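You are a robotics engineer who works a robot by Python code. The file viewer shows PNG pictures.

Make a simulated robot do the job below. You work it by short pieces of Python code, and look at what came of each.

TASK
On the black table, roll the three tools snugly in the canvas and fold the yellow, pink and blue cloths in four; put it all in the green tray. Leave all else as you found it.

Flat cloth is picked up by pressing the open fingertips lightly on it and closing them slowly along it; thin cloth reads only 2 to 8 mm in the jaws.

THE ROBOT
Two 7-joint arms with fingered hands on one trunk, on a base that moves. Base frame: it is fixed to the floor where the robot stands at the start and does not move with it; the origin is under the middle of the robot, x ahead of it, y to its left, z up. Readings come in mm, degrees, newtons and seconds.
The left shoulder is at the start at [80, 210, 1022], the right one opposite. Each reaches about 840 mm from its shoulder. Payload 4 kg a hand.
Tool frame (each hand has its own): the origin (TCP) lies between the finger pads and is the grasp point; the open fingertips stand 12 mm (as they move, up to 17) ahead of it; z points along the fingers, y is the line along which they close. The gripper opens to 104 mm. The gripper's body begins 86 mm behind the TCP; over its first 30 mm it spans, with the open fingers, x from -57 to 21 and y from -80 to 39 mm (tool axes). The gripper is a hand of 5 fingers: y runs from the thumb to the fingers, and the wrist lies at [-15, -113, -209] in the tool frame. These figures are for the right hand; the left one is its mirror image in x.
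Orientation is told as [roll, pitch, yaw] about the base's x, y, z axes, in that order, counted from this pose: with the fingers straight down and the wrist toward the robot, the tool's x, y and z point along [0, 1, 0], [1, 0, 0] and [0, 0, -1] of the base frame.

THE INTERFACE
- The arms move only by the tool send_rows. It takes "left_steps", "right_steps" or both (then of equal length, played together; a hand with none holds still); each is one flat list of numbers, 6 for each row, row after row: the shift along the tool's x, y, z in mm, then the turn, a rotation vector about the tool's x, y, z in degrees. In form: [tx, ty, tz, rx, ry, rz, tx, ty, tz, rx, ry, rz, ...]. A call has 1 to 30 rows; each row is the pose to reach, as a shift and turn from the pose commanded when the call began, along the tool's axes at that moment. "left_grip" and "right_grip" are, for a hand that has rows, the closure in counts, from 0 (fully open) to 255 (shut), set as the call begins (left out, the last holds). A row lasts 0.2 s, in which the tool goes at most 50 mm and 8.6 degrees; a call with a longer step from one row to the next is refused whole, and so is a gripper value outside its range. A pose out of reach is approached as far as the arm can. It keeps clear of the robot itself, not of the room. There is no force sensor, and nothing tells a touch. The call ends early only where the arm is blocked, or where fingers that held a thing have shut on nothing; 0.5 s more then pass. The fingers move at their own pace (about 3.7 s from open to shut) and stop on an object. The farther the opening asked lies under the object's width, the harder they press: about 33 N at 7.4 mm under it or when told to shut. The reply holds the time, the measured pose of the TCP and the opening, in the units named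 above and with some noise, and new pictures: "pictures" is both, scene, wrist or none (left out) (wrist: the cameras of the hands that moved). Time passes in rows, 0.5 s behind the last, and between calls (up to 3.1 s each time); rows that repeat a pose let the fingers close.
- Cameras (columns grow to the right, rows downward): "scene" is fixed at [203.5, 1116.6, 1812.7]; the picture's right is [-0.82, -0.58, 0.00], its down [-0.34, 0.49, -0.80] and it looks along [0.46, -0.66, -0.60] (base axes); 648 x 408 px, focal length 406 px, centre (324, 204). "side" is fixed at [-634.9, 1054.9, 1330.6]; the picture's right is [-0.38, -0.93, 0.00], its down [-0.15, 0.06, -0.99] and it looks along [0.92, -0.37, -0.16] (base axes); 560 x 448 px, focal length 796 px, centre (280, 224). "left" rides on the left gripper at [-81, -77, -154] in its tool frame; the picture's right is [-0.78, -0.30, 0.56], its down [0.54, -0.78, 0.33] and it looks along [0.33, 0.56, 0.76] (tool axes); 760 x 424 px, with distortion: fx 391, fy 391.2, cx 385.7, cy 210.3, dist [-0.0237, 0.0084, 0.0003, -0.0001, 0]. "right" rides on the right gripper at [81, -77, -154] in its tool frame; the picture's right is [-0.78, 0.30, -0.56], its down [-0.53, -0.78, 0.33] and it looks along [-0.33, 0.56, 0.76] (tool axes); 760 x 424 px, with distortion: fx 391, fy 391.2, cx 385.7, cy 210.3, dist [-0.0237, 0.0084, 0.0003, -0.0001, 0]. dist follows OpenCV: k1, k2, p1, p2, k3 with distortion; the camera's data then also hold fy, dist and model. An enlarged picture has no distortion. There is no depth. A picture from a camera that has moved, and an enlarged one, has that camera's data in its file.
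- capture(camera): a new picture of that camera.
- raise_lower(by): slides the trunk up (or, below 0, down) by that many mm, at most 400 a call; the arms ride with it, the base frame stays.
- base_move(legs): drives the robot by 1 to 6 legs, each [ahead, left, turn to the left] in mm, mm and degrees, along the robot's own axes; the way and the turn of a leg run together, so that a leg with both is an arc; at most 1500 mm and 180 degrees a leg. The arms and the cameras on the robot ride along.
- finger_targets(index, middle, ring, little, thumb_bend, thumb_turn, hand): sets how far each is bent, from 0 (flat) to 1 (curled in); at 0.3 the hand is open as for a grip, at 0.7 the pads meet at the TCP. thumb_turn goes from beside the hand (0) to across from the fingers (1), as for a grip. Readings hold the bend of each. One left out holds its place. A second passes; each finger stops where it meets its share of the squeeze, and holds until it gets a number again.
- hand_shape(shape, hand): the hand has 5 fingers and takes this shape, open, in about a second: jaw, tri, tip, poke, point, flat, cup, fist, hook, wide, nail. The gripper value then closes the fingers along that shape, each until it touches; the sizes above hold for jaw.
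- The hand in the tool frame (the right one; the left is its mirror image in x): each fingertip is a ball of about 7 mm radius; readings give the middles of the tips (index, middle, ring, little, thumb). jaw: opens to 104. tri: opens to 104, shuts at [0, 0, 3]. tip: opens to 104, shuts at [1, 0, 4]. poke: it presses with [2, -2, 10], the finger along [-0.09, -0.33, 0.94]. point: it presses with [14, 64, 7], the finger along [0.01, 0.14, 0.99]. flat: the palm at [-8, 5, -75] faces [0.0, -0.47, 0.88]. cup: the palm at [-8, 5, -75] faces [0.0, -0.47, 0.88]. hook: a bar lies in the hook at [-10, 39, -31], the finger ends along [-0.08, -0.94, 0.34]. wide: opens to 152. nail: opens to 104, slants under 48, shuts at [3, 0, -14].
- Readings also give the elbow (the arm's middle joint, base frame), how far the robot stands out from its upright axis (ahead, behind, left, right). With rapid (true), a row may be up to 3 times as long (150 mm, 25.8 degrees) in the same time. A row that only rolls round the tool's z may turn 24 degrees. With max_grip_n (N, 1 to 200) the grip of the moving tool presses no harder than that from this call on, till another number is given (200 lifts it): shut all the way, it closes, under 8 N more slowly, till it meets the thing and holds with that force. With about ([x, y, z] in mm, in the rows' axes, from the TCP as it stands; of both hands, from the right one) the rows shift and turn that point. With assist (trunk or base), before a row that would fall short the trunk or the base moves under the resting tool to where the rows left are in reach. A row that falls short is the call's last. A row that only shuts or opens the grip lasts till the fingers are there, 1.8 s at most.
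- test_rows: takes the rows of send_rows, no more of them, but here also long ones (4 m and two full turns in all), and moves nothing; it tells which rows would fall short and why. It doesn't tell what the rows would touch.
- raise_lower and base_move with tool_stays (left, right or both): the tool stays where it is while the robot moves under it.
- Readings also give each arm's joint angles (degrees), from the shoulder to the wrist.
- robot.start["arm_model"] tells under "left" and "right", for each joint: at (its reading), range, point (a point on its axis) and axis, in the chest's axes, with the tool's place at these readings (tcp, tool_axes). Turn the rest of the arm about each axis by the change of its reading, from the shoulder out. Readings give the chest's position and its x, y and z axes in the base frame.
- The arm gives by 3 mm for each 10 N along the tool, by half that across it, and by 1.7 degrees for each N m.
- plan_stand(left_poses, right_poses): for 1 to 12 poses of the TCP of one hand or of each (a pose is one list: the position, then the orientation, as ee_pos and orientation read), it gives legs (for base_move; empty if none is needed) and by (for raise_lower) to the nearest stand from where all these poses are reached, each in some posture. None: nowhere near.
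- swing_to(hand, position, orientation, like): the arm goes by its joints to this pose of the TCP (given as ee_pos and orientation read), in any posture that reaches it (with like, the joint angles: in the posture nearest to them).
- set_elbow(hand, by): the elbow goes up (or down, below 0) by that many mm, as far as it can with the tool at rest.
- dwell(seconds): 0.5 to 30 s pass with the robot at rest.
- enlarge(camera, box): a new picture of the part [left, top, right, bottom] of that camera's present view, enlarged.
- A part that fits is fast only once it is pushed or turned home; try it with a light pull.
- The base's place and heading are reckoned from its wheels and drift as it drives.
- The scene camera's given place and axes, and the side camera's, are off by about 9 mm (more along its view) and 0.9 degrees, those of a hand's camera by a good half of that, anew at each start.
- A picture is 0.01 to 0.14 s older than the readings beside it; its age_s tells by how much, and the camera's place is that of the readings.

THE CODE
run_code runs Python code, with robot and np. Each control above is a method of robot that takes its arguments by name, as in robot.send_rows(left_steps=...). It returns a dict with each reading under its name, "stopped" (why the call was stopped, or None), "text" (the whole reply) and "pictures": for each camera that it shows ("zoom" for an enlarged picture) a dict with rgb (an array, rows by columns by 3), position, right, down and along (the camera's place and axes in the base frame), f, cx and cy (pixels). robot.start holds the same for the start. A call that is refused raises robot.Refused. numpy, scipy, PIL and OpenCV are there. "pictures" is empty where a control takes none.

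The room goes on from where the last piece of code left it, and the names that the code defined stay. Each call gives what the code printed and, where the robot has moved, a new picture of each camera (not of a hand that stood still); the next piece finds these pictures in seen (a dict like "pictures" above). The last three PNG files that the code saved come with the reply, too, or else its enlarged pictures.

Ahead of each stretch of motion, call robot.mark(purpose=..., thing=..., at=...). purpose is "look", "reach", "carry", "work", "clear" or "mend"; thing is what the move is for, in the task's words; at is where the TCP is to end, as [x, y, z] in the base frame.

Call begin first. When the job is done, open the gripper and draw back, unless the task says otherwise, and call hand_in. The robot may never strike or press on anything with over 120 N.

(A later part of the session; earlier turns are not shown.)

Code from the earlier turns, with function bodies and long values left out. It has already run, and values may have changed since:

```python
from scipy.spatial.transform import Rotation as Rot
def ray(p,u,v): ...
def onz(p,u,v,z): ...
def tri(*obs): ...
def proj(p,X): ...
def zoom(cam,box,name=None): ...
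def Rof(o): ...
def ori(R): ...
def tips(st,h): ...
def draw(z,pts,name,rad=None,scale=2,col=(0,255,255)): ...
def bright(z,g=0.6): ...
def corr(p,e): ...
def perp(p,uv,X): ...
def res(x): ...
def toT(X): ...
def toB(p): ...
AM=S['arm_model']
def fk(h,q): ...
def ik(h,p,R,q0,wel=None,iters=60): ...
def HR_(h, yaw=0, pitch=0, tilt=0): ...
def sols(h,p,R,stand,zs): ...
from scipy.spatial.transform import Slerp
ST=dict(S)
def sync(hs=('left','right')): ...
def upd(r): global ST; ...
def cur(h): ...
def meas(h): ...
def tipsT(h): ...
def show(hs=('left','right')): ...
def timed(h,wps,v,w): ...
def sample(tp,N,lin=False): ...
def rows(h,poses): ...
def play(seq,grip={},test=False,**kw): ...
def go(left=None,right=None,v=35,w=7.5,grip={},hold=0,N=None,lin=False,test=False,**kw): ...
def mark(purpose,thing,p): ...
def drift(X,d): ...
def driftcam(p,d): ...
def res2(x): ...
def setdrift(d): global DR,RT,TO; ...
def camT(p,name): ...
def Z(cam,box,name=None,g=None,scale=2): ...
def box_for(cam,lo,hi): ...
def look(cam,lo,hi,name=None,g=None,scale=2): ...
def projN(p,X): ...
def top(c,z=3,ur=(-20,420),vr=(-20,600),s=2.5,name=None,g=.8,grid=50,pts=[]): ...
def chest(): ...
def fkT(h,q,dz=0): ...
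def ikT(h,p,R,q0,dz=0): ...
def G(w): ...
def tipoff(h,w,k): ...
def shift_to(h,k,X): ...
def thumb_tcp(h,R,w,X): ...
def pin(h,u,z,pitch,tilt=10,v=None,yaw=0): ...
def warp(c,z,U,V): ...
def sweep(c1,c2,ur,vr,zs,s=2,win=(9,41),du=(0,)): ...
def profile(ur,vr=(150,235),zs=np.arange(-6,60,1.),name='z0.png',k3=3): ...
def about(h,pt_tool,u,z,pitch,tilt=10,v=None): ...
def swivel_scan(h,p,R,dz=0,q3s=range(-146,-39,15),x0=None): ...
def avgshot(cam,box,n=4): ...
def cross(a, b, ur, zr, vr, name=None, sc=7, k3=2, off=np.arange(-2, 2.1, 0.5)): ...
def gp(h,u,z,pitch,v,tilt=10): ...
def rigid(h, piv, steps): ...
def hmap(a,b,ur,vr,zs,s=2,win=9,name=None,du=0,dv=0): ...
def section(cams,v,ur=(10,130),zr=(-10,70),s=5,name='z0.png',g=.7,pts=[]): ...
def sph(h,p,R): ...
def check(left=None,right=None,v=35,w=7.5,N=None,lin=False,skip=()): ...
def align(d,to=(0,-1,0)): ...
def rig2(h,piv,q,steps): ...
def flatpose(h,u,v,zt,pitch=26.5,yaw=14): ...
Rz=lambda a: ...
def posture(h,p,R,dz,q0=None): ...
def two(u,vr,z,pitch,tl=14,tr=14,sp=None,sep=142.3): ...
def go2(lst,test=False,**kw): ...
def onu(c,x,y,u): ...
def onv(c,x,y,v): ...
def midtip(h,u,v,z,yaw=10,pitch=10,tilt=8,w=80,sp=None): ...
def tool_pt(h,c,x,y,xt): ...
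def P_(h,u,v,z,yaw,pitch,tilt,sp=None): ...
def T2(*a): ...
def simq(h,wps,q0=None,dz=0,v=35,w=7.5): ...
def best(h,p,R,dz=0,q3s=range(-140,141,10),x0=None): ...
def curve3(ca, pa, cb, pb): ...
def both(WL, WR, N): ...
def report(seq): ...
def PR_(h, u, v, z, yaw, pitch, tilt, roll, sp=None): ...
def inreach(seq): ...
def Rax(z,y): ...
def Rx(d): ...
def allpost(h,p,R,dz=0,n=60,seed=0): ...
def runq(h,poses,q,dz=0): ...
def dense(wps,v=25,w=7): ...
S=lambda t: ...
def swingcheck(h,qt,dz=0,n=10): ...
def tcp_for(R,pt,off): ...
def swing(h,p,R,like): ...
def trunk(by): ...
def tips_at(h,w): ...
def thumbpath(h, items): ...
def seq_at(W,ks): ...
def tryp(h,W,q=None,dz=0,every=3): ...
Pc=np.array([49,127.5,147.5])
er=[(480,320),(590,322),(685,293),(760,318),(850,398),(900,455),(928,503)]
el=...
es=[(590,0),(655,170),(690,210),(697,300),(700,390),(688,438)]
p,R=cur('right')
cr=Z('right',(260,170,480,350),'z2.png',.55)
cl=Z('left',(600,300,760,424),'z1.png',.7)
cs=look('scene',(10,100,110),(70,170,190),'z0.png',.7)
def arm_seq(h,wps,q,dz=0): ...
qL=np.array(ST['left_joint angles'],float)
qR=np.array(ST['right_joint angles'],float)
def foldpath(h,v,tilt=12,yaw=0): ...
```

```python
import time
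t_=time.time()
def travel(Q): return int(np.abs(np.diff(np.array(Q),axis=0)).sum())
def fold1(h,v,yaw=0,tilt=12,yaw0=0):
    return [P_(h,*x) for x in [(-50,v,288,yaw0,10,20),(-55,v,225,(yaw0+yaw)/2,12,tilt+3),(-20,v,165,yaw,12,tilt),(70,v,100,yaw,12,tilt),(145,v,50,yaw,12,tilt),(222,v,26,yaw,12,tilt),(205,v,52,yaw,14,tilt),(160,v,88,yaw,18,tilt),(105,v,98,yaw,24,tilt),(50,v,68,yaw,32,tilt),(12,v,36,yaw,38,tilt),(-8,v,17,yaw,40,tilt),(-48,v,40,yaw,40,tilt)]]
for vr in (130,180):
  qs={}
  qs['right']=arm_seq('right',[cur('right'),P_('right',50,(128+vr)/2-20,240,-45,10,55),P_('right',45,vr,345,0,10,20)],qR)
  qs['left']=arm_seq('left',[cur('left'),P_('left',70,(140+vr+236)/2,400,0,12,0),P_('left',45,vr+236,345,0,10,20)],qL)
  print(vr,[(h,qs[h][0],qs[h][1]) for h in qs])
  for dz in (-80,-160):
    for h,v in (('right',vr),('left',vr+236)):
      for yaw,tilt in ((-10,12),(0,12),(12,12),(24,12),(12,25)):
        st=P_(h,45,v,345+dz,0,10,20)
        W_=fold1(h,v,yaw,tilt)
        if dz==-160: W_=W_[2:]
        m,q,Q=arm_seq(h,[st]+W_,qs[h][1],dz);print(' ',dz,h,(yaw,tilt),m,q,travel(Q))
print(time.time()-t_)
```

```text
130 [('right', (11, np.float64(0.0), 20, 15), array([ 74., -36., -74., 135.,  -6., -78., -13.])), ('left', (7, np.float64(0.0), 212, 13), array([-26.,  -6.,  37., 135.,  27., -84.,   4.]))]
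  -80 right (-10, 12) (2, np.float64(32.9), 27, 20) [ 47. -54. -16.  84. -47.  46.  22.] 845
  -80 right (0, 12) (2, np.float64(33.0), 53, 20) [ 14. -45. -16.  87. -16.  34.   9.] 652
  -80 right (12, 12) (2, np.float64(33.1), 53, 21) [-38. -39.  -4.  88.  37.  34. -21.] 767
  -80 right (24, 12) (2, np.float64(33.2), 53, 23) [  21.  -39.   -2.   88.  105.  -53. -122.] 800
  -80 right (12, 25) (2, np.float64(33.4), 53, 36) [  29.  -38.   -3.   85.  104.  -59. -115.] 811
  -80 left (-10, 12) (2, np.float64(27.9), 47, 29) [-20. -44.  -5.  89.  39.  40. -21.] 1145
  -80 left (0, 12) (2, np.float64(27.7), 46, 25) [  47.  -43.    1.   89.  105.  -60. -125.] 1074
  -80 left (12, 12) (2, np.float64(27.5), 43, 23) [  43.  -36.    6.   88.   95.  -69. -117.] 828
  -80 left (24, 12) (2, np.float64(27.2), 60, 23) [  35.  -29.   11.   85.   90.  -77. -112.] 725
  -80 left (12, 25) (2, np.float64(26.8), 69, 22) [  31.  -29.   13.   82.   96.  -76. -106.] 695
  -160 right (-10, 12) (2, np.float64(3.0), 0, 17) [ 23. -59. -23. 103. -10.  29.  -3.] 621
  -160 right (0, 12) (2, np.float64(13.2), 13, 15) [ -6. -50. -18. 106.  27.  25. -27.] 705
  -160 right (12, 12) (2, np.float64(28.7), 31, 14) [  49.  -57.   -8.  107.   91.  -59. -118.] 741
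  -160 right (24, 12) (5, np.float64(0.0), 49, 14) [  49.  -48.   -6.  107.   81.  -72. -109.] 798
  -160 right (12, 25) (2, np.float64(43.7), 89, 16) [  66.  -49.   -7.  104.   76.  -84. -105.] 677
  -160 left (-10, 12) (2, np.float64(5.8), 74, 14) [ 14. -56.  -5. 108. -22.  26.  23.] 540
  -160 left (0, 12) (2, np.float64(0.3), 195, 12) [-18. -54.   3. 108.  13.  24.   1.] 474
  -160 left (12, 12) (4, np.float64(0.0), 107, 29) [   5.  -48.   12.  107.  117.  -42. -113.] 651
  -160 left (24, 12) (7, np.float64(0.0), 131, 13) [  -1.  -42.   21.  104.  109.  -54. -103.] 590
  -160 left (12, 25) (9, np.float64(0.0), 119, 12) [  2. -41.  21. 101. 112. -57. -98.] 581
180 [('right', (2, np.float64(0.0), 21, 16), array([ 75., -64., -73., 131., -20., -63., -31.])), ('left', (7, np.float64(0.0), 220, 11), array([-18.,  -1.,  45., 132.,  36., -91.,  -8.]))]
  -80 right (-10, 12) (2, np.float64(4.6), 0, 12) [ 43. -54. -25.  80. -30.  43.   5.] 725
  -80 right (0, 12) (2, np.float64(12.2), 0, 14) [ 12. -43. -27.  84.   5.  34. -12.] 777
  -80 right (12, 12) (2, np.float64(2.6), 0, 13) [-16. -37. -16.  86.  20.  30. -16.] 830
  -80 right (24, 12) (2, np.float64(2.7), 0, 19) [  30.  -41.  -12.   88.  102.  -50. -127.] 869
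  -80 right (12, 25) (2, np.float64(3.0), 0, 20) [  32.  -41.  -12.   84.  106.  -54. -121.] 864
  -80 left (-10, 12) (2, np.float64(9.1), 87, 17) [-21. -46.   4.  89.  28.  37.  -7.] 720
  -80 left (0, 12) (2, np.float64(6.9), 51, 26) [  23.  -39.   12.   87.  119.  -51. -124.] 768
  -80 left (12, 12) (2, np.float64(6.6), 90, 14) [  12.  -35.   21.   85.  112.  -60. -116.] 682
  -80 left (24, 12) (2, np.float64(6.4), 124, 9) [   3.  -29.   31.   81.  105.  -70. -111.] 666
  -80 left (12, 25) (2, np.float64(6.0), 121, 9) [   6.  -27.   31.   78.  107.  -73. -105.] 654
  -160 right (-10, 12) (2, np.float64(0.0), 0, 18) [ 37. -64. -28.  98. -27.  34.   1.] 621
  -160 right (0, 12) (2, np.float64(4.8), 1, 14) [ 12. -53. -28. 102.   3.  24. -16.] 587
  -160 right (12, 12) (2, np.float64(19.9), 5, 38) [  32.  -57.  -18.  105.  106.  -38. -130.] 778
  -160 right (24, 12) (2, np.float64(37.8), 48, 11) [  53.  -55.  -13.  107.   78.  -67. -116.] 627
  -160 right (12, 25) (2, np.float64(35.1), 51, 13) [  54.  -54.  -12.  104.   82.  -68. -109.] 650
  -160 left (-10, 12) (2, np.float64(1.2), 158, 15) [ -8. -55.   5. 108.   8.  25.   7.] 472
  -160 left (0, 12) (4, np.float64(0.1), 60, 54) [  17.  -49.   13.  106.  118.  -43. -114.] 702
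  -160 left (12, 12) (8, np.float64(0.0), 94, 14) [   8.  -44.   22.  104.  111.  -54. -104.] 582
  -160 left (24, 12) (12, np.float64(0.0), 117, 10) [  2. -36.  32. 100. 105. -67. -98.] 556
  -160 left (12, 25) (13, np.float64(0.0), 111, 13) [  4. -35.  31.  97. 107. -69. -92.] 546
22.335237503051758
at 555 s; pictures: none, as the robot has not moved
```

```python
def swivel_set(h,p,R,dz,q0):
    lo,hi=np.array(AM[h]['range']).T;out=[]
    for q in allpost(h,p,R,dz,n=24):
        el=fkT(h,q,dz)[2][3];body=np.linalg.norm(np.maximum(np.maximum(np.array([-640,130])-el[:2],el[:2]-np.array([-470,276])),0))
        out.append((int(min((q-lo).min(),(hi-q).min())),int(body),q.round().astype(int).tolist()))
    return sorted([o for o in out if o[1]>60 and abs(o[2][4])<110],reverse=True)[:2]
t_=time.time()
for v in (130,190):
  for dz in (-80,-160):
    for y,t in ((0,-15),(-10,-15),(0,-30),(-25,0)):
        print(v,dz,(y,t),swivel_set('left',np.array([-15,v,-5.]),HR_('left',y,42,t),dz,None))
print(time.time()-t_)
```

```text
130 -80 (0, -15) [(36, 122, [61, -28, -99, 38, 52, 74, -62]), (23, 103, [66, -42, -59, 38, 3, 67, -48])]
130 -80 (-10, -15) [(23, 146, [76, -34, -104, 25, 49, 84, -58]), (23, 141, [77, -42, -66, 25, 9, 80, -50])]
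130 -80 (0, -30) [(6, 210, [93, -43, -22, 8, -48, 93, -56]), (6, 205, [-87, 35, 24, 8, -94, -95, 117])]
130 -80 (-25, 0) [(22, 148, [77, -35, -104, 25, 51, 85, -46]), (22, 143, [78, -43, -67, 25, 12, 81, -39])]
130 -160 (0, -15) [(37, 143, [45, -20, -105, 63, -105, -78, 98]), (37, 98, [42, -29, -89, 63, 60, 70, -79])]
130 -160 (-10, -15) [(30, 91, [56, -35, -93, 54, 55, 78, -75]), (21, 71, [57, -45, -75, 54, 33, 71, -68])]
130 -160 (0, -30) [(29, 102, [62, -37, -95, 46, 49, 82, -82]), (20, 88, [63, -46, -75, 46, 26, 77, -74])]
130 -160 (-25, 0) [(30, 92, [57, -35, -94, 53, 57, 80, -64]), (29, 120, [59, -29, -110, 53, -109, -86, 113])]
190 -80 (0, -15) [(41, 152, [35, -18, -87, 52, 68, 73, -66]), (36, 184, [36, -12, -99, 52, -100, -79, 113])]
190 -80 (-10, -15) [(36, 122, [55, -25, -93, 44, 59, 78, -63]), (32, 146, [57, -21, -107, 44, -108, -82, 115])]
190 -80 (0, -30) [(32, 129, [65, -28, -97, 35, 52, 83, -68]), (30, 115, [66, -36, -73, 35, 26, 78, -62])]
190 -80 (-25, 0) [(35, 121, [56, -26, -93, 44, 61, 79, -52]), (31, 144, [58, -21, -106, 44, -107, -84, 127])]
190 -160 (0, -15) [(39, 121, [21, -26, -68, 74, 64, 66, -79]), (25, 243, [-20, -4, -59, 74, -83, -89, 96])]
190 -160 (-10, -15) [(38, 107, [37, -27, -83, 67, 66, 77, -79]), (28, 162, [37, -16, -99, 67, -98, -86, 98])]
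190 -160 (0, -30) [(36, 95, [44, -29, -85, 61, 58, 79, -85]), (27, 144, [46, -20, -103, 61, -105, -87, 91])]
190 -160 (-25, 0) [(36, 107, [38, -27, -85, 67, 69, 79, -69]), (27, 156, [39, -18, -99, 67, -97, -88, 109])]
20.47591495513916
at 555 s; pictures: none, as the robot has not moved
```

```python
def arc(M0,M1,d0,d1,L0,L1,s,lift=0):
    M=np.array(M0)*(1-s)+np.array(M1)*s+[0,0,lift*np.sin(np.pi*s)]
    a=np.array(d0,float)/np.linalg.norm(d0);b=np.array(d1,float)/np.linalg.norm(d1);om=np.arccos(a@b)
    d=(np.sin((1-s)*om)*a+np.sin(s*om)*b)/np.sin(om)*(L0+(L1-L0)*min(1,s*3))
    return M+d/2,M-d/2
def spread(pl,Rl,pr,Rr,L1,n,lift=0):
    (a,Ra),(b,Rb)=cur('left'),cur('right');seq={'left':[],'right':[]}
    SL=Slerp([0,1],Rot.from_matrix([Ra,Rl]));SR=Slerp([0,1],Rot.from_matrix([Rb,Rr]))
    for i in range(1,n+1):
        t=i/n;s=0.5*t+0.5*(3*t*t-2*t**3)
        l,r=arc((a+b)/2,(np.array(pl)+pr)/2,a-b,np.array(pl)-np.array(pr),np.linalg.norm(a-b),L1,s,lift)
        seq['left'].append((l,SL(s).as_matrix()));seq['right'].append((r,SR(s).as_matrix()))
    return seq
seq=spread(np.array([45,417,300.]),HR_('left',-5,10,20),np.array([45,189,300.]),HR_('right',8,10,20),228,19,lift=22)
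report(seq);print(inreach(seq))
for h in seq:
    m=runq(h,seq[h],np.array(ST[h+'_joint angles'],float));print(h,m[:4],m[4][-1].round(),fkT(h,m[4][-1])[2][3].round())
print([(a[0].round().tolist(),b[0].round().tolist()) for a,b in list(zip(seq['left'],seq['right']))[2::4]])
print(robot.test_rows(left_steps=rows('left',seq['left']),right_steps=rows('right',seq['right']))['text'][:500])
```

```text
rows 19 span 228 237 {'ltray': (38, 0, 12)}
right hand would fall short: row 17, 18, 19 (row 17: joint 1, 5 at its end (1 is at the shoulder); short by 9.0 mm and 6.0 degrees; the last pose is in reach with the trunk moved by -250.0 mm; with assist the robot looks for a place from which the rows are in reach)
False
left (6, np.float64(0.0), 190, 9) [-20. -16.  40. 129.  35. -71.  -2.] [-360.  432.  317.]
right (12, np.float64(0.0), 13, 17) [ 70. -47. -68. 125.  -5. -67. -28.] [-358.  197.  404.]
[([91.0, 179.0, 388.0], [48.0, 127.0, 163.0]), ([81.0, 252.0, 390.0], [45.0, 130.0, 201.0]), ([68.0, 328.0, 371.0], [44.0, 142.0, 242.0]), ([55.0, 386.0, 332.0], [44.0, 165.0, 278.0]), ([45.0, 417.0, 300.0], [45.0, 189.0, 300.0])]
right hand would fall short: row 17, 18, 19 (row 17: joint 1, 5 at its end (1 is at the shoulder); short by 9.0 mm and 6.0 degrees; the last pose is in reach with the trunk moved by -250.0 mm; with assist the robot looks for a place from which the rows are in reach)
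left fingertips at the last pose, as now bent (base frame): [[674.0, 810.0, 1101.0], [660.0, 829.0, 1094.0], [637.0, 862.0, 1151.0], [631.0, 873.0, 1152.0], [668.0, 819.0, 1099.0]]
right fingertips at the last pose, as now bent (base
at 555 s; pictures: scene, side
```

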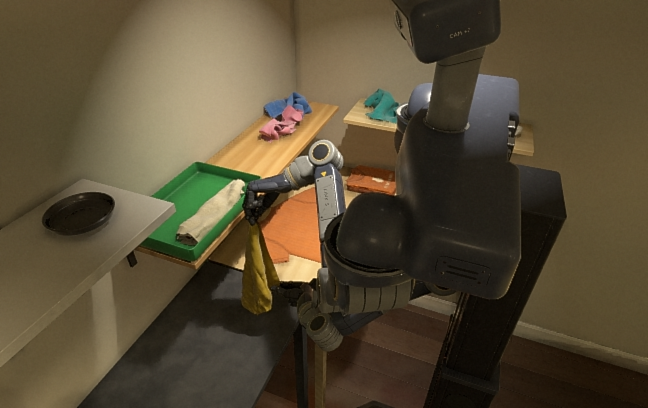

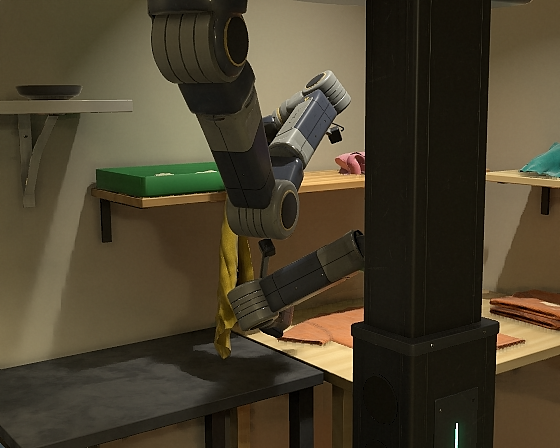

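```python
for (ur,vr,zr,yaw,tilt) in ((40,90,295,0,22),(30,70,290,0,25),(20,70,285,-5,28),(40,120,295,15,25),(40,100,295,10,30)):
  for pw in (1,0.6):
    seq=spread(np.array([ur,vr+228,zr+0.]),HR_('left',0,10,20),np.array([ur,vr,zr+0.]),HR_('right',yaw,10,tilt),228,18,lift=22)
    if pw!=1:
        SR=Slerp([0,1],Rot.from_matrix([cur('right')[1],HR_('right',yaw,10,tilt)]))
        seq['right']=[(p,SR(min(1,(i+1)/13)).as_matrix()) for i,(p,R) in enumerate(seq['right'])]
    m=runq('right',seq['right'],qR);print((ur,vr,zr,yaw,tilt),pw,m[:4],m[4][-1].round(),fkT('right',m[4][-1])[2][3].round(),inreach(seq))
```

```text
right hand would fall short: row 17, 18 (row 17: joint 2, 5 at its end (1 is at the shoulder); short by 7.0 mm and 5.0 degrees; another posture of the arm reaches the last pose; with assist the robot looks for a place from which the rows are in reach)
(40, 90, 295, 0, 22) 1 (15, np.float64(0.0), 20, 17) [ 44. -23. -36. 131.  16. -70.  -9.] [-365.   72.  331.] False
right hand would fall short: row 13, 14, 15, 16, 17, 18 (row 13: joint 2, 5 at its end (1 is at the shoulder); short by 6.0 mm and 5.0 degrees; another posture of the arm reaches the last pose; with assist the robot looks for a place from which the rows are in reach)
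(40, 90, 295, 0, 22) 0.6 (15, np.float64(0.0), 30, 16) [ 35. -20. -29. 131.  17. -69.  -5.] [-368.   51.  327.] False
right hand would fall short: row 17, 18 (row 17: joint 2, 5 at its end (1 is at the shoulder); short by 5.0 mm and 4.0 degrees; another posture of the arm reaches the last pose; with assist the robot looks for a place from which the rows are in reach)
(30, 70, 290, 0, 25) 1 (16, np.float64(0.0), 42, 14) [ 24. -21. -11. 131.  29. -69.  -8.] [-379.   38.  328.] False
right hand would fall short: row 13, 14, 15, 16, 17, 18 (row 13: joint 2, 5 at its end (1 is at the shoulder); short by 5.0 mm and 4.0 degrees; another posture of the arm reaches the last pose; with assist the robot looks for a place from which the rows are in reach)
(30, 70, 290, 0, 25) 0.6 (16, np.float64(0.0), 63, 14) [ 18. -21.  -7. 131.  29. -68.  -6.] [-381.   27.  328.] False
right hand would fall short: row 18 (row 18: joint 2, 5 at its end (1 is at the shoulder); short by 4.0 mm and 3.0 degrees; another posture of the arm reaches the last pose; with assist the robot looks for a place from which the rows are in reach)
(20, 70, 285, -5, 28) 1 (15, np.float64(0.0), 37, 14) [ 25. -27. -11. 132.  29. -63.  -8.] [-405.   52.  344.] False
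right hand would fall short: row 15, 16, 17, 18 (row 15: joint 2, 5 at its end (1 is at the shoulder); short by 8.0 mm and 0.0 degrees; another posture of the arm reaches the last pose; with assist the robot looks for a place from which the rows are in reach)
(20, 70, 285, -5, 28) 0.6 (15, np.float64(0.0), 59, 14) [ 20. -27.  -8. 132.  29. -62.  -6.] [-408.   41.  343.] False
(40, 120, 295, 15, 25) 1 (21, np.float64(0.0), 105, 12) [  4. -10.  -1. 125.  34. -74.  -8.] [-335.   -5.  310.] True
(40, 120, 295, 15, 25) 0.6 (21, np.float64(0.0), 109, 13) [-12. -10.  13. 125.  34. -73.  -5.] [-335.  -19.  310.] True
(40, 100, 295, 10, 30) 1 (22, np.float64(0.0), 105, 11) [ -3. -13.  12. 125.  41. -72.  -7.] [-347.  -10.  313.] True
(40, 100, 295, 10, 30) 0.6 (22, np.float64(0.0), 108, 13) [-19. -14.  25. 125.  42. -70.  -4.] [-349.  -30.  315.] True
at 555 s; pictures: scene, side
```

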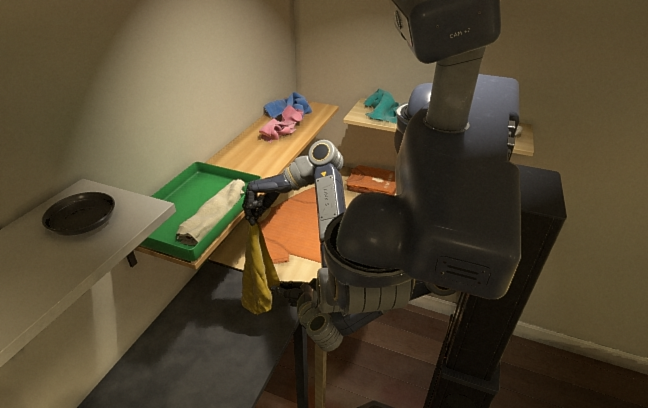

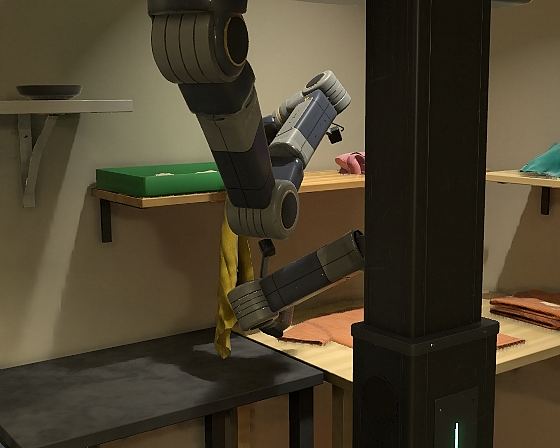

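```python
ur,vr,zr,yaw,tilt=42,135,295,18,24
seq=spread(np.array([ur,vr+228,zr+0.]),HR_('left',-3,10,20),np.array([ur,vr,zr+0.]),HR_('right',yaw,10,tilt),228,19,lift=22)
SR=Slerp([0,1],Rot.from_matrix([cur('right')[1],HR_('right',yaw,10,tilt)]))
seq['right']=[(p,SR(min(1,(i+1)/15)).as_matrix()) for i,(p,R) in enumerate(seq['right'])]
m=runq('right',seq['right'],qR);print(m[:4],m[4][-1].round());report(seq)
assert inreach(seq)
mark('work','yellow cloth',(ur,vr,zr))
play(seq)
show(['left','right'])
```

```text
(22, np.float64(0.0), 109, 11) [ -9.  -8.   7. 124.  33. -74.  -6.]
rows 19 span 228 237 {'ltray': (38, 0, 12)}
left t 559.7 pos [ 41.7 363.4 294.7] err [-0.3  0.4 -0.3] rot err [ 0.2 -0.2  0.2] open 0.0 elbow [-376.  469.  329.] q [-33. -21.  34. 131.  23. -63.  13.]
right t 559.7 pos [ 42.8 135.2 295. ] err [0.8 0.2 0. ] rot err [ 0.1  0.  -0.2] open 0.0 elbow [-326.  -12.  309.] q [ -6.  -8.   5. 124.  33. -74.  -7.]
at 560 s; pictures: scene, right, left, side
```

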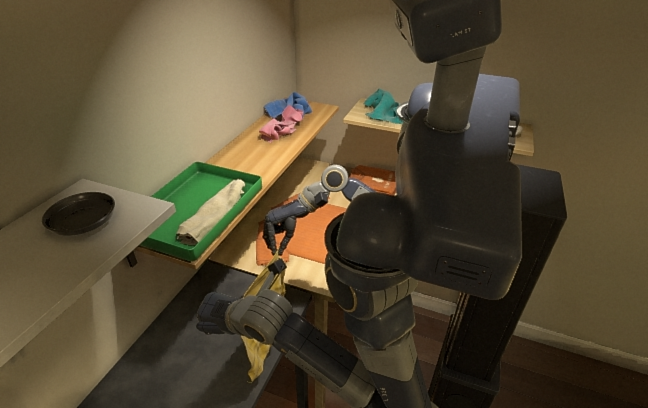

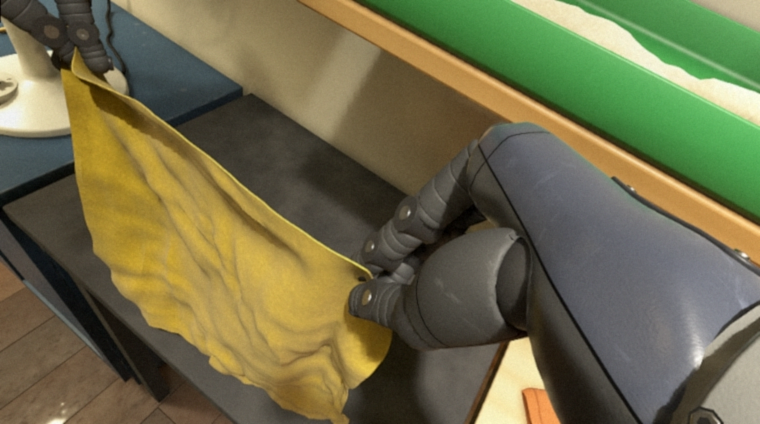

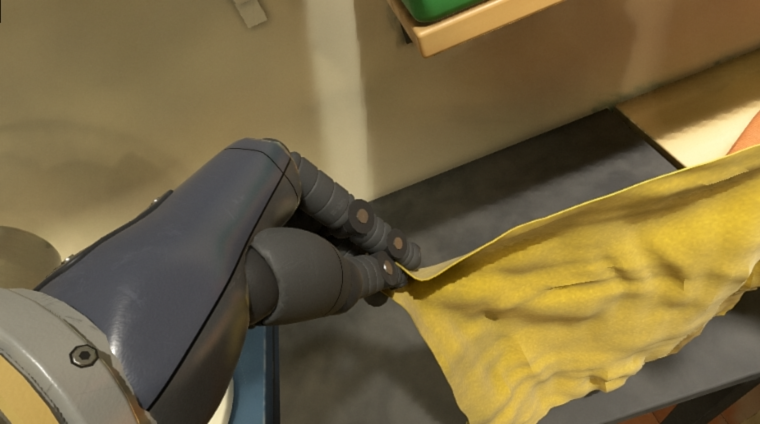

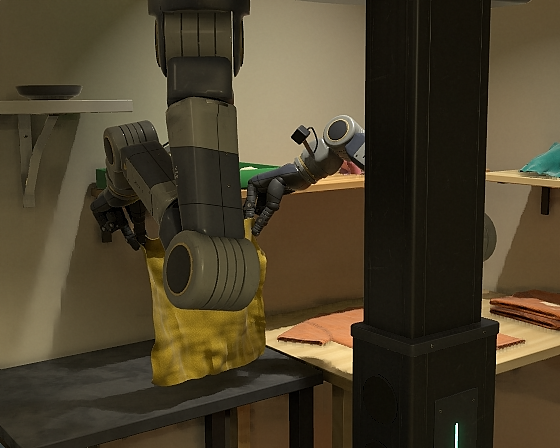

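```python
cd=look('side',(0,100,10),(90,400,310),'z0.png',.7)
cr=Z('right',(0,0,460,424),'z1.png',.9)
cl=Z('left',(330,140,760,424),'z2.png',.9)
```

```text
at 560 s; pictures: z0.png, z1.png, z2.png
```

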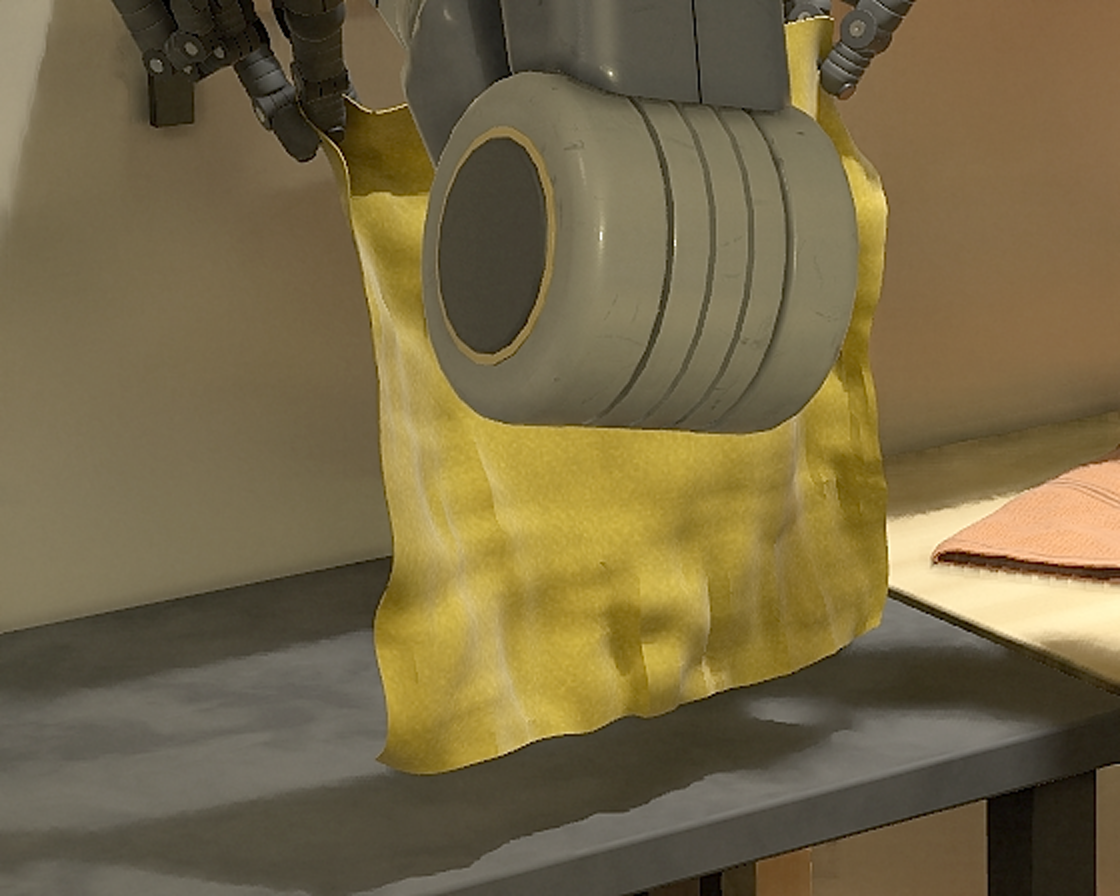

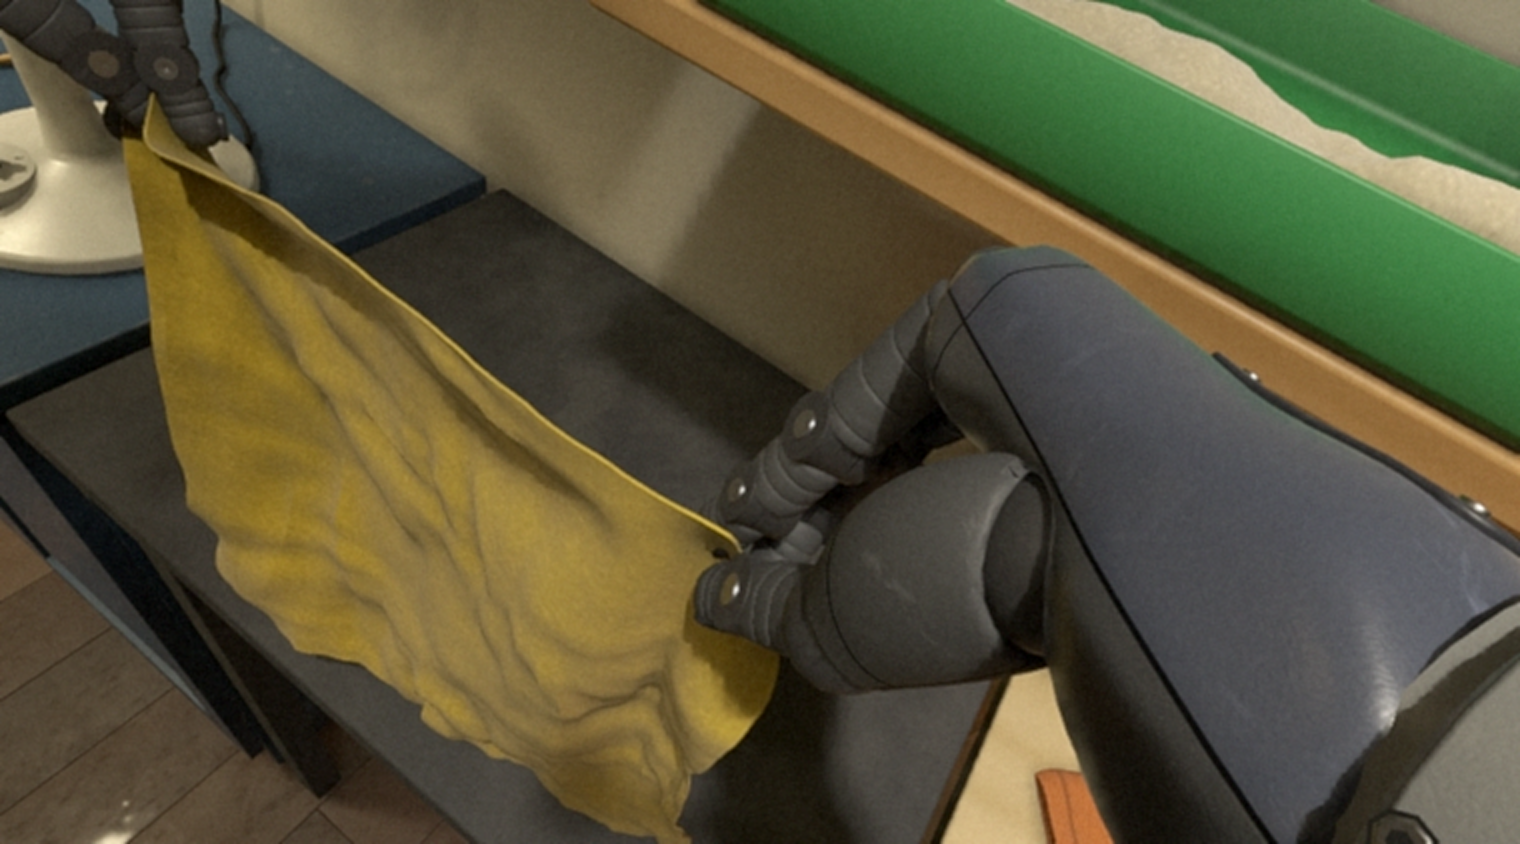

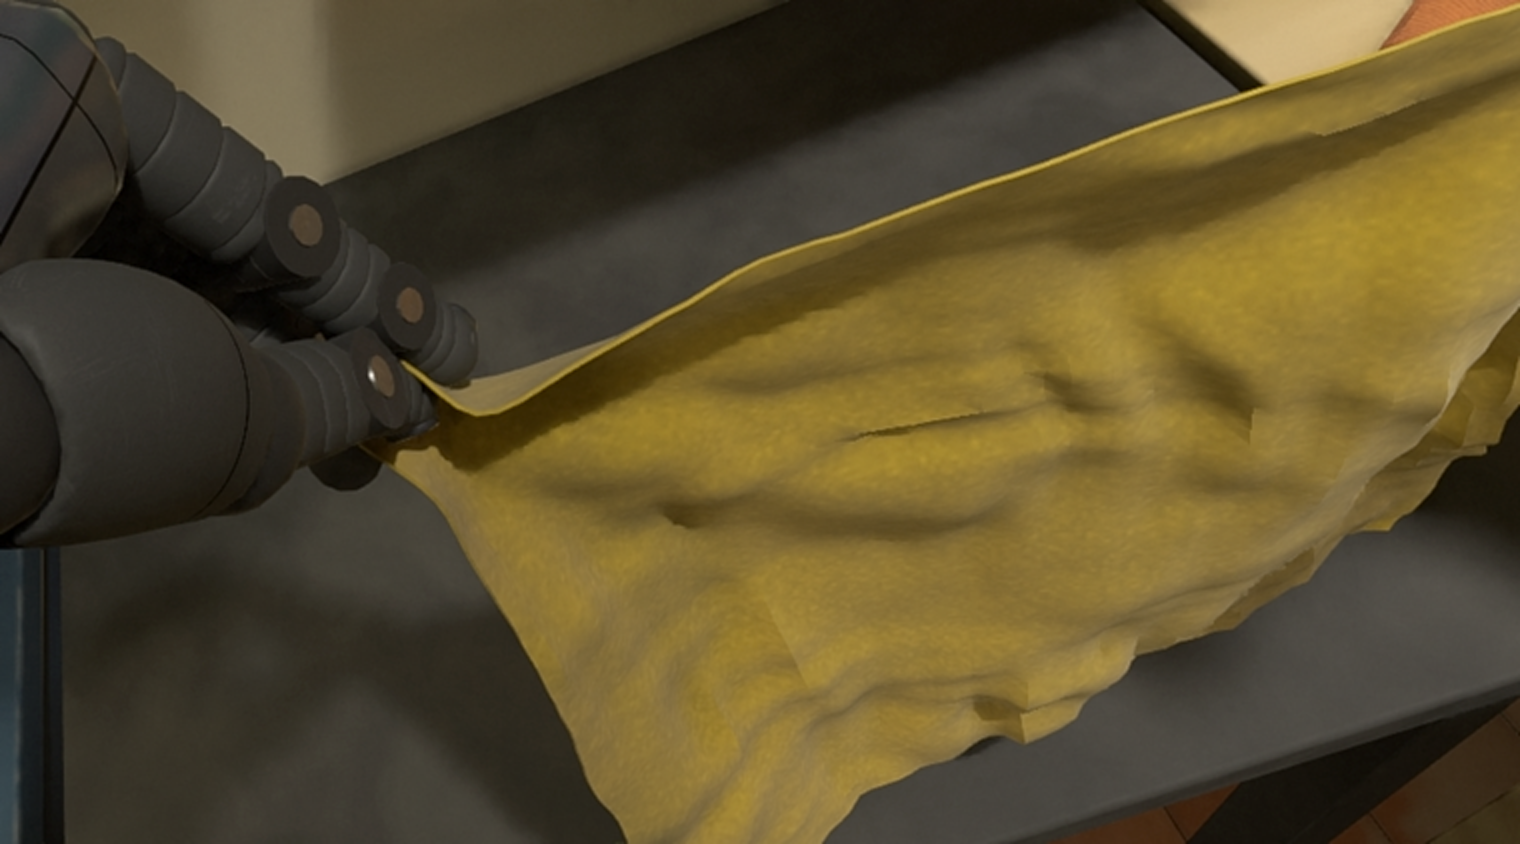

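```python
qL=np.array(ST['left_joint angles'],float);qR=np.array(ST['right_joint angles'],float)
def fold1b(h,v,yaw,tilt,yawE=None):
    yawE=yaw if yawE is None else yawE
    return [P_(h,*x) for x in [(-15,v,158,yaw,14,tilt+3),(70,v,100,yaw,14,tilt),(145,v,50,yaw,13,tilt),(222,v,26,yaw,12,tilt),(205,v,52,yaw,14,tilt),(160,v,88,yaw,18,tilt),(105,v,98,(yaw+yawE)/2,24,tilt),(50,v,68,yawE,32,tilt),(12,v,36,yawE,38,tilt),(-8,v,17,yawE,40,tilt),(-48,v,40,yawE,40,tilt)]]
for vr in (150,180):
  for h,v,q,opts in (('right',vr,qR,((12,12),(18,12),(24,12),(18,20))),('left',vr+230,qL,((-12,12),(-6,12),(0,5),(-5,5),(10,12)))):
    for yaw,tilt in opts:
        A=P_(h,-42,v,280,yaw,14,18);m0,q1,_=arm_seq(h,[cur(h),A],q)
        m,q2,Q=arm_seq(h,[(A[0]-[0,0,80],A[1])]+fold1b(h,v,yaw,tilt),q1,-80);print(vr,h,(yaw,tilt),m0,q1,m,q2,travel(Q))
```

```text
150 right (12, 12) (11, np.float64(0.0), 166, 8) [ -7. -39. -12. 136.   8. -46.   2.] (15, np.float64(0.0), 163, 10) [-22. -38.  -9.  88.  19.  30. -11.] 408
150 right (18, 12) (11, np.float64(0.0), 170, 7) [ -9. -36.  -6. 135.  20. -51.  -7.] (16, np.float64(0.1), 80, 42) [  17.  -41.   -8.   88.  120.  -42. -134.] 636
150 right (24, 12) (12, np.float64(0.0), 171, 6) [-10. -32.  -1. 134.  30. -56. -16.] (17, np.float64(0.0), 102, 22) [  11.  -39.   -5.   88.  115.  -44. -128.] 552
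150 right (18, 20) (11, np.float64(0.0), 170, 7) [ -9. -36.  -6. 135.  20. -51.  -7.] (17, np.float64(0.0), 103, 21) [  11.  -38.   -4.   86.  117.  -46. -123.] 553
150 left (-12, 12) (7, np.float64(0.0), 192, 8) [-14. -52.   9. 139.   4. -34.  26.] (12, np.float64(0.0), 66, 11) [ 18. -46.  -4.  88. -22.  36.  22.] 459
150 left (-6, 12) (8, np.float64(0.0), 215, 8) [-21. -52.  17. 138.  18. -34.  16.] (12, np.float64(0.0), 156, 10) [ -6. -45.   1.  89.   2.  34.   8.] 437
150 left (0, 5) (9, np.float64(0.0), 216, 8) [-26. -52.  25. 137.  32. -35.   6.] (12, np.float64(0.0), 153, 11) [ -5. -45.   0.  90.   0.  32.   4.] 433
150 left (-5, 5) (8, np.float64(0.0), 215, 8) [-22. -52.  19. 138.  21. -34.  14.] (12, np.float64(0.0), 78, 11) [ 14. -46.  -3.  90. -19.  34.  15.] 458
150 left (10, 12) (12, np.float64(0.0), 216, 8) [-31. -50.  36. 134.  54. -42. -13.] (16, np.float64(0.0), 107, 28) [   6.  -40.   12.   87.  125.  -48. -126.] 699
180 right (12, 12) (13, np.float64(0.0), 172, 12) [ -7. -35. -21. 134.  -5. -47.  13.] (17, np.float64(0.0), 159, 9) [ -4. -39. -17.  86.  -2.  28.  -0.] 373
180 right (18, 12) (13, np.float64(0.0), 178, 8) [-10. -33. -14. 134.   7. -50.   3.] (17, np.float64(0.0), 177, 11) [-34. -35.  -8.  87.  29.  29. -18.] 459
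180 right (24, 12) (13, np.float64(0.0), 179, 5) [-12. -30.  -8. 133.  19. -54.  -6.] (18, np.float64(0.1), 102, 29) [  12.  -39.  -11.   87.  119.  -39. -133.] 619
180 right (18, 20) (13, np.float64(0.0), 178, 8) [-10. -33. -14. 134.   7. -50.   3.] (18, np.float64(0.0), 100, 29) [  12.  -38.  -10.   86.  119.  -42. -127.] 619
180 left (-12, 12) (8, np.float64(0.0), 201, 8) [-17. -54.  20. 138.  20. -33.  17.] (12, np.float64(0.0), 124, 10) [  2. -45.   2.  89.  -4.  34.  14.] 428
180 left (-6, 12) (10, np.float64(0.0), 214, 8) [-23. -55.  27. 137.  34. -33.   7.] (14, np.float64(0.0), 192, 10) [-21. -46.   6.  88.  19.  36.   1.] 443
180 left (0, 5) (11, np.float64(0.0), 214, 9) [-27. -54.  34. 135.  48. -36.  -4.] (14, np.float64(0.0), 186, 13) [-20. -46.   6.  89.  18.  34.  -4.] 442
180 left (-5, 5) (10, np.float64(0.0), 214, 8) [-24. -55.  29. 137.  36. -33.   6.] (13, np.float64(0.0), 135, 12) [ -1. -45.   2.  90.  -2.  33.   7.] 431
180 left (10, 12) (14, np.float64(0.0), 215, 11) [-28. -49.  43. 132.  65. -47. -23.] (19, np.float64(0.0), 112, 20) [   4.  -38.   19.   86.  123.  -51. -122.] 687
at 560 s; pictures: none, as the robot has not moved
```

```python
VR,VL=180,411
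seq=both([P_('left',-42,VL,282,-8,14,16)],[P_('right',-42,VR,282,12,14,18)],7);report(seq);assert inreach(seq)
mark('work','yellow cloth',(-42,VR,202))
play(seq)
trunk(-80)
show(['left','right'])
WL=fold1b('left',VL,-8,11);WR=fold1b('right',VR,12,12)
seq=both(WL,WR,None);report(seq);print(inreach(seq))
for h in seq:
    m=runq(h,seq[h],np.array(ST[h+'_joint angles'],float));print(h,m[:4],m[4][-1].round())
cd=look('side',(-80,150,-70),(20,450,220),'z0.png',.7)
```

```text
rows 7 span 228 231 {}
left t 564.4 pos [-41.7 410.8 202.7] err [ 0.3 -0.2  0.7] rot err [-0.2  0.2 -0.3] open 0.0 elbow [-506.  493.  360.] q [-21. -54.  24. 139.  24. -35.  14.]
right t 564.4 pos [-41.5 179.7 202.6] err [ 0.5 -0.3  0.6] rot err [-0.1  0.1  0.3] open 0.0 elbow [-446.  -45.  287.] q [ -9. -35. -20. 134.  -4. -48.  14.]
rows 19 span 231 231 {'hands': (96, 9, (0, 0)), 'rtable': (41, 17, 8)}
True
left (14, np.float64(0.0), 170, 14) [-10. -45.   4.  89.   8.  34.   6.]
right (19, np.float64(0.0), 158, 13) [ -4. -39. -17.  86.  -3.  28.   0.]
at 565 s; pictures: scene, right, left, side, z0.png
```

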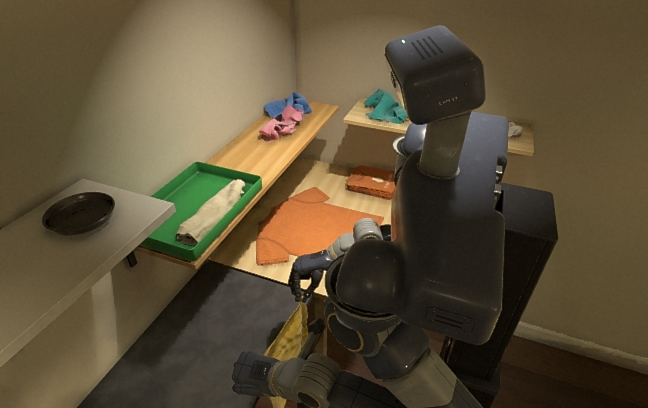

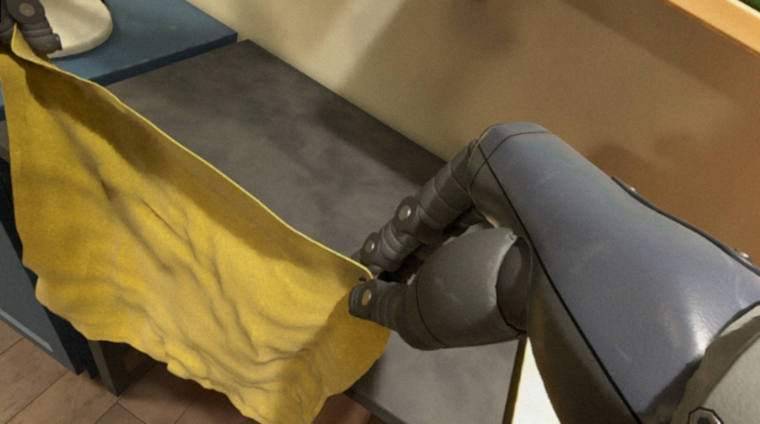

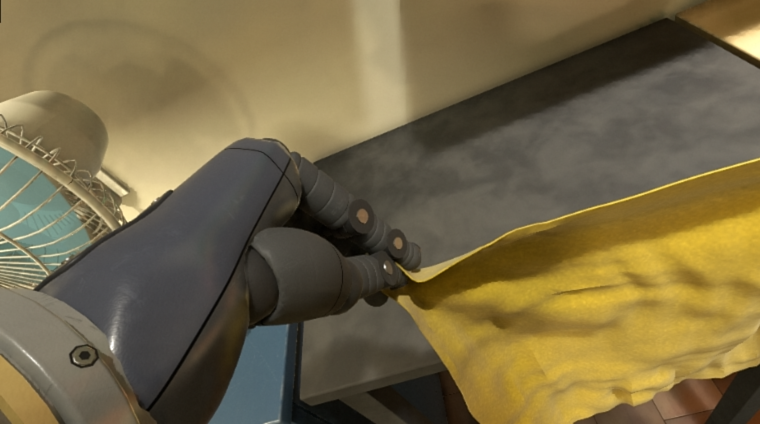

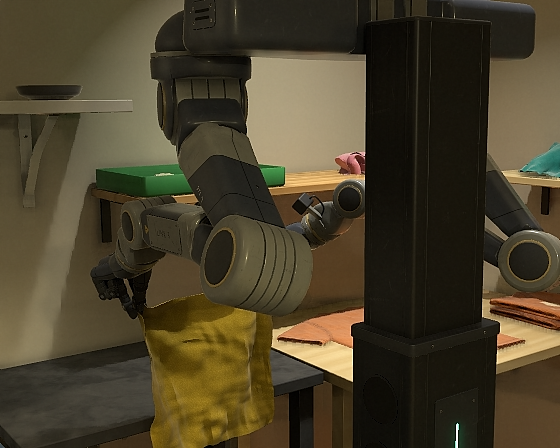

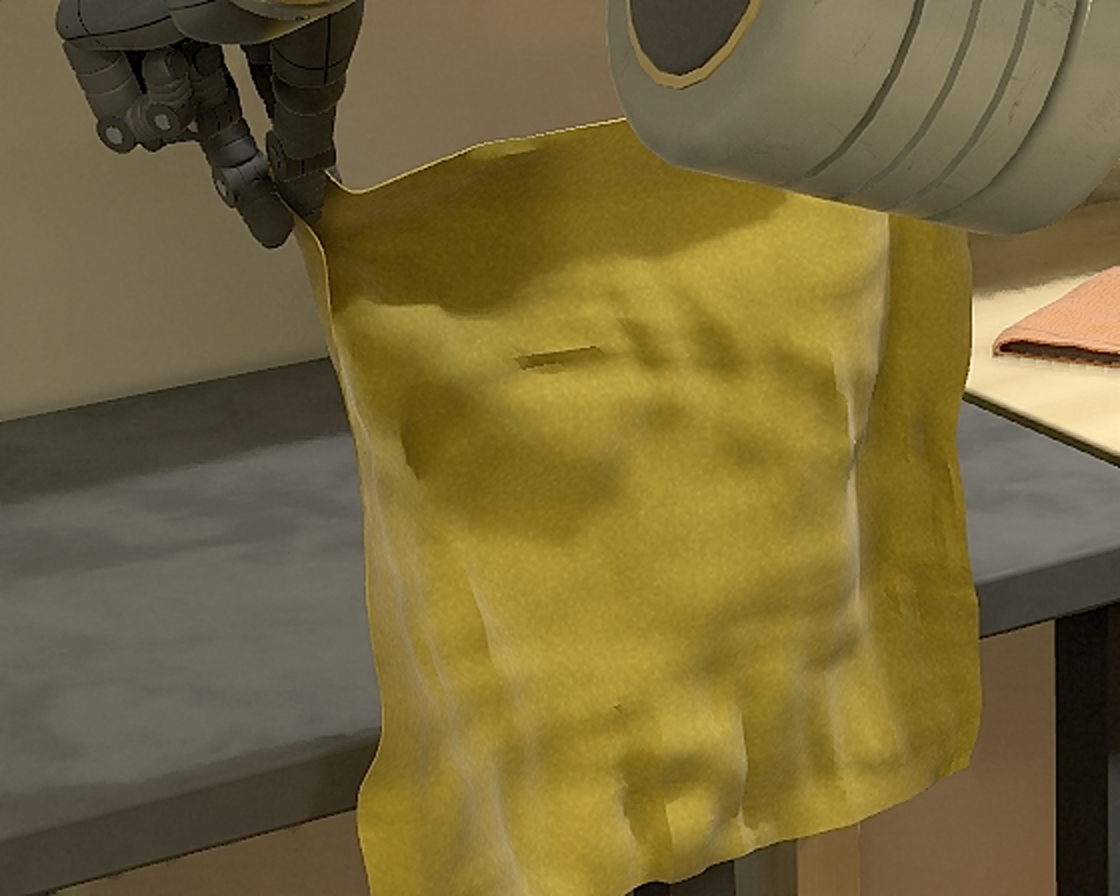

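```python
def lay(h,v,yaw,tilt,ue=205):
    return [P_(h,*x) for x in [(-15,v,160,yaw,14,tilt+3),(70,v,100,yaw,14,tilt),(145,v,50,yaw,13,tilt),(ue,v,26,yaw,12,tilt)]]
seq=both(lay('left',VL,-8,11),lay('right',VR,12,12),13);assert inreach(seq)
mark('work','yellow cloth',(205,VR,26))
play(seq)
show(['left','right'])
cs=look('scene',(-40,130,-50),(240,460,30),'z0.png',.7)
cd=look('side',(-40,130,-60),(240,460,30),'z1.png',.7)
top(cs,1,(-60,280),(120,480),3,'z2.png',grid=20)
```

```text
left t 568.0 pos [205.2 410.9  26.8] err [ 0.2 -0.1  0.8] rot err [-0.2 -0.1 -0.3] open 0.0 elbow [-252.  398.  223.] q [-19.   7.  28.  76.  14. -34.  -8.]
right t 568.0 pos [205.4 179.5  26.4] err [ 0.4 -0.5  0.4] rot err [-0.1  0.1  0.2] open 0.0 elbow [-217.   -8.  226.] q [ -5.  13. -14.  69.  12. -32.   4.]
at 568 s; pictures: scene, right, left, side, z0.png, z1.png, z2.png
```

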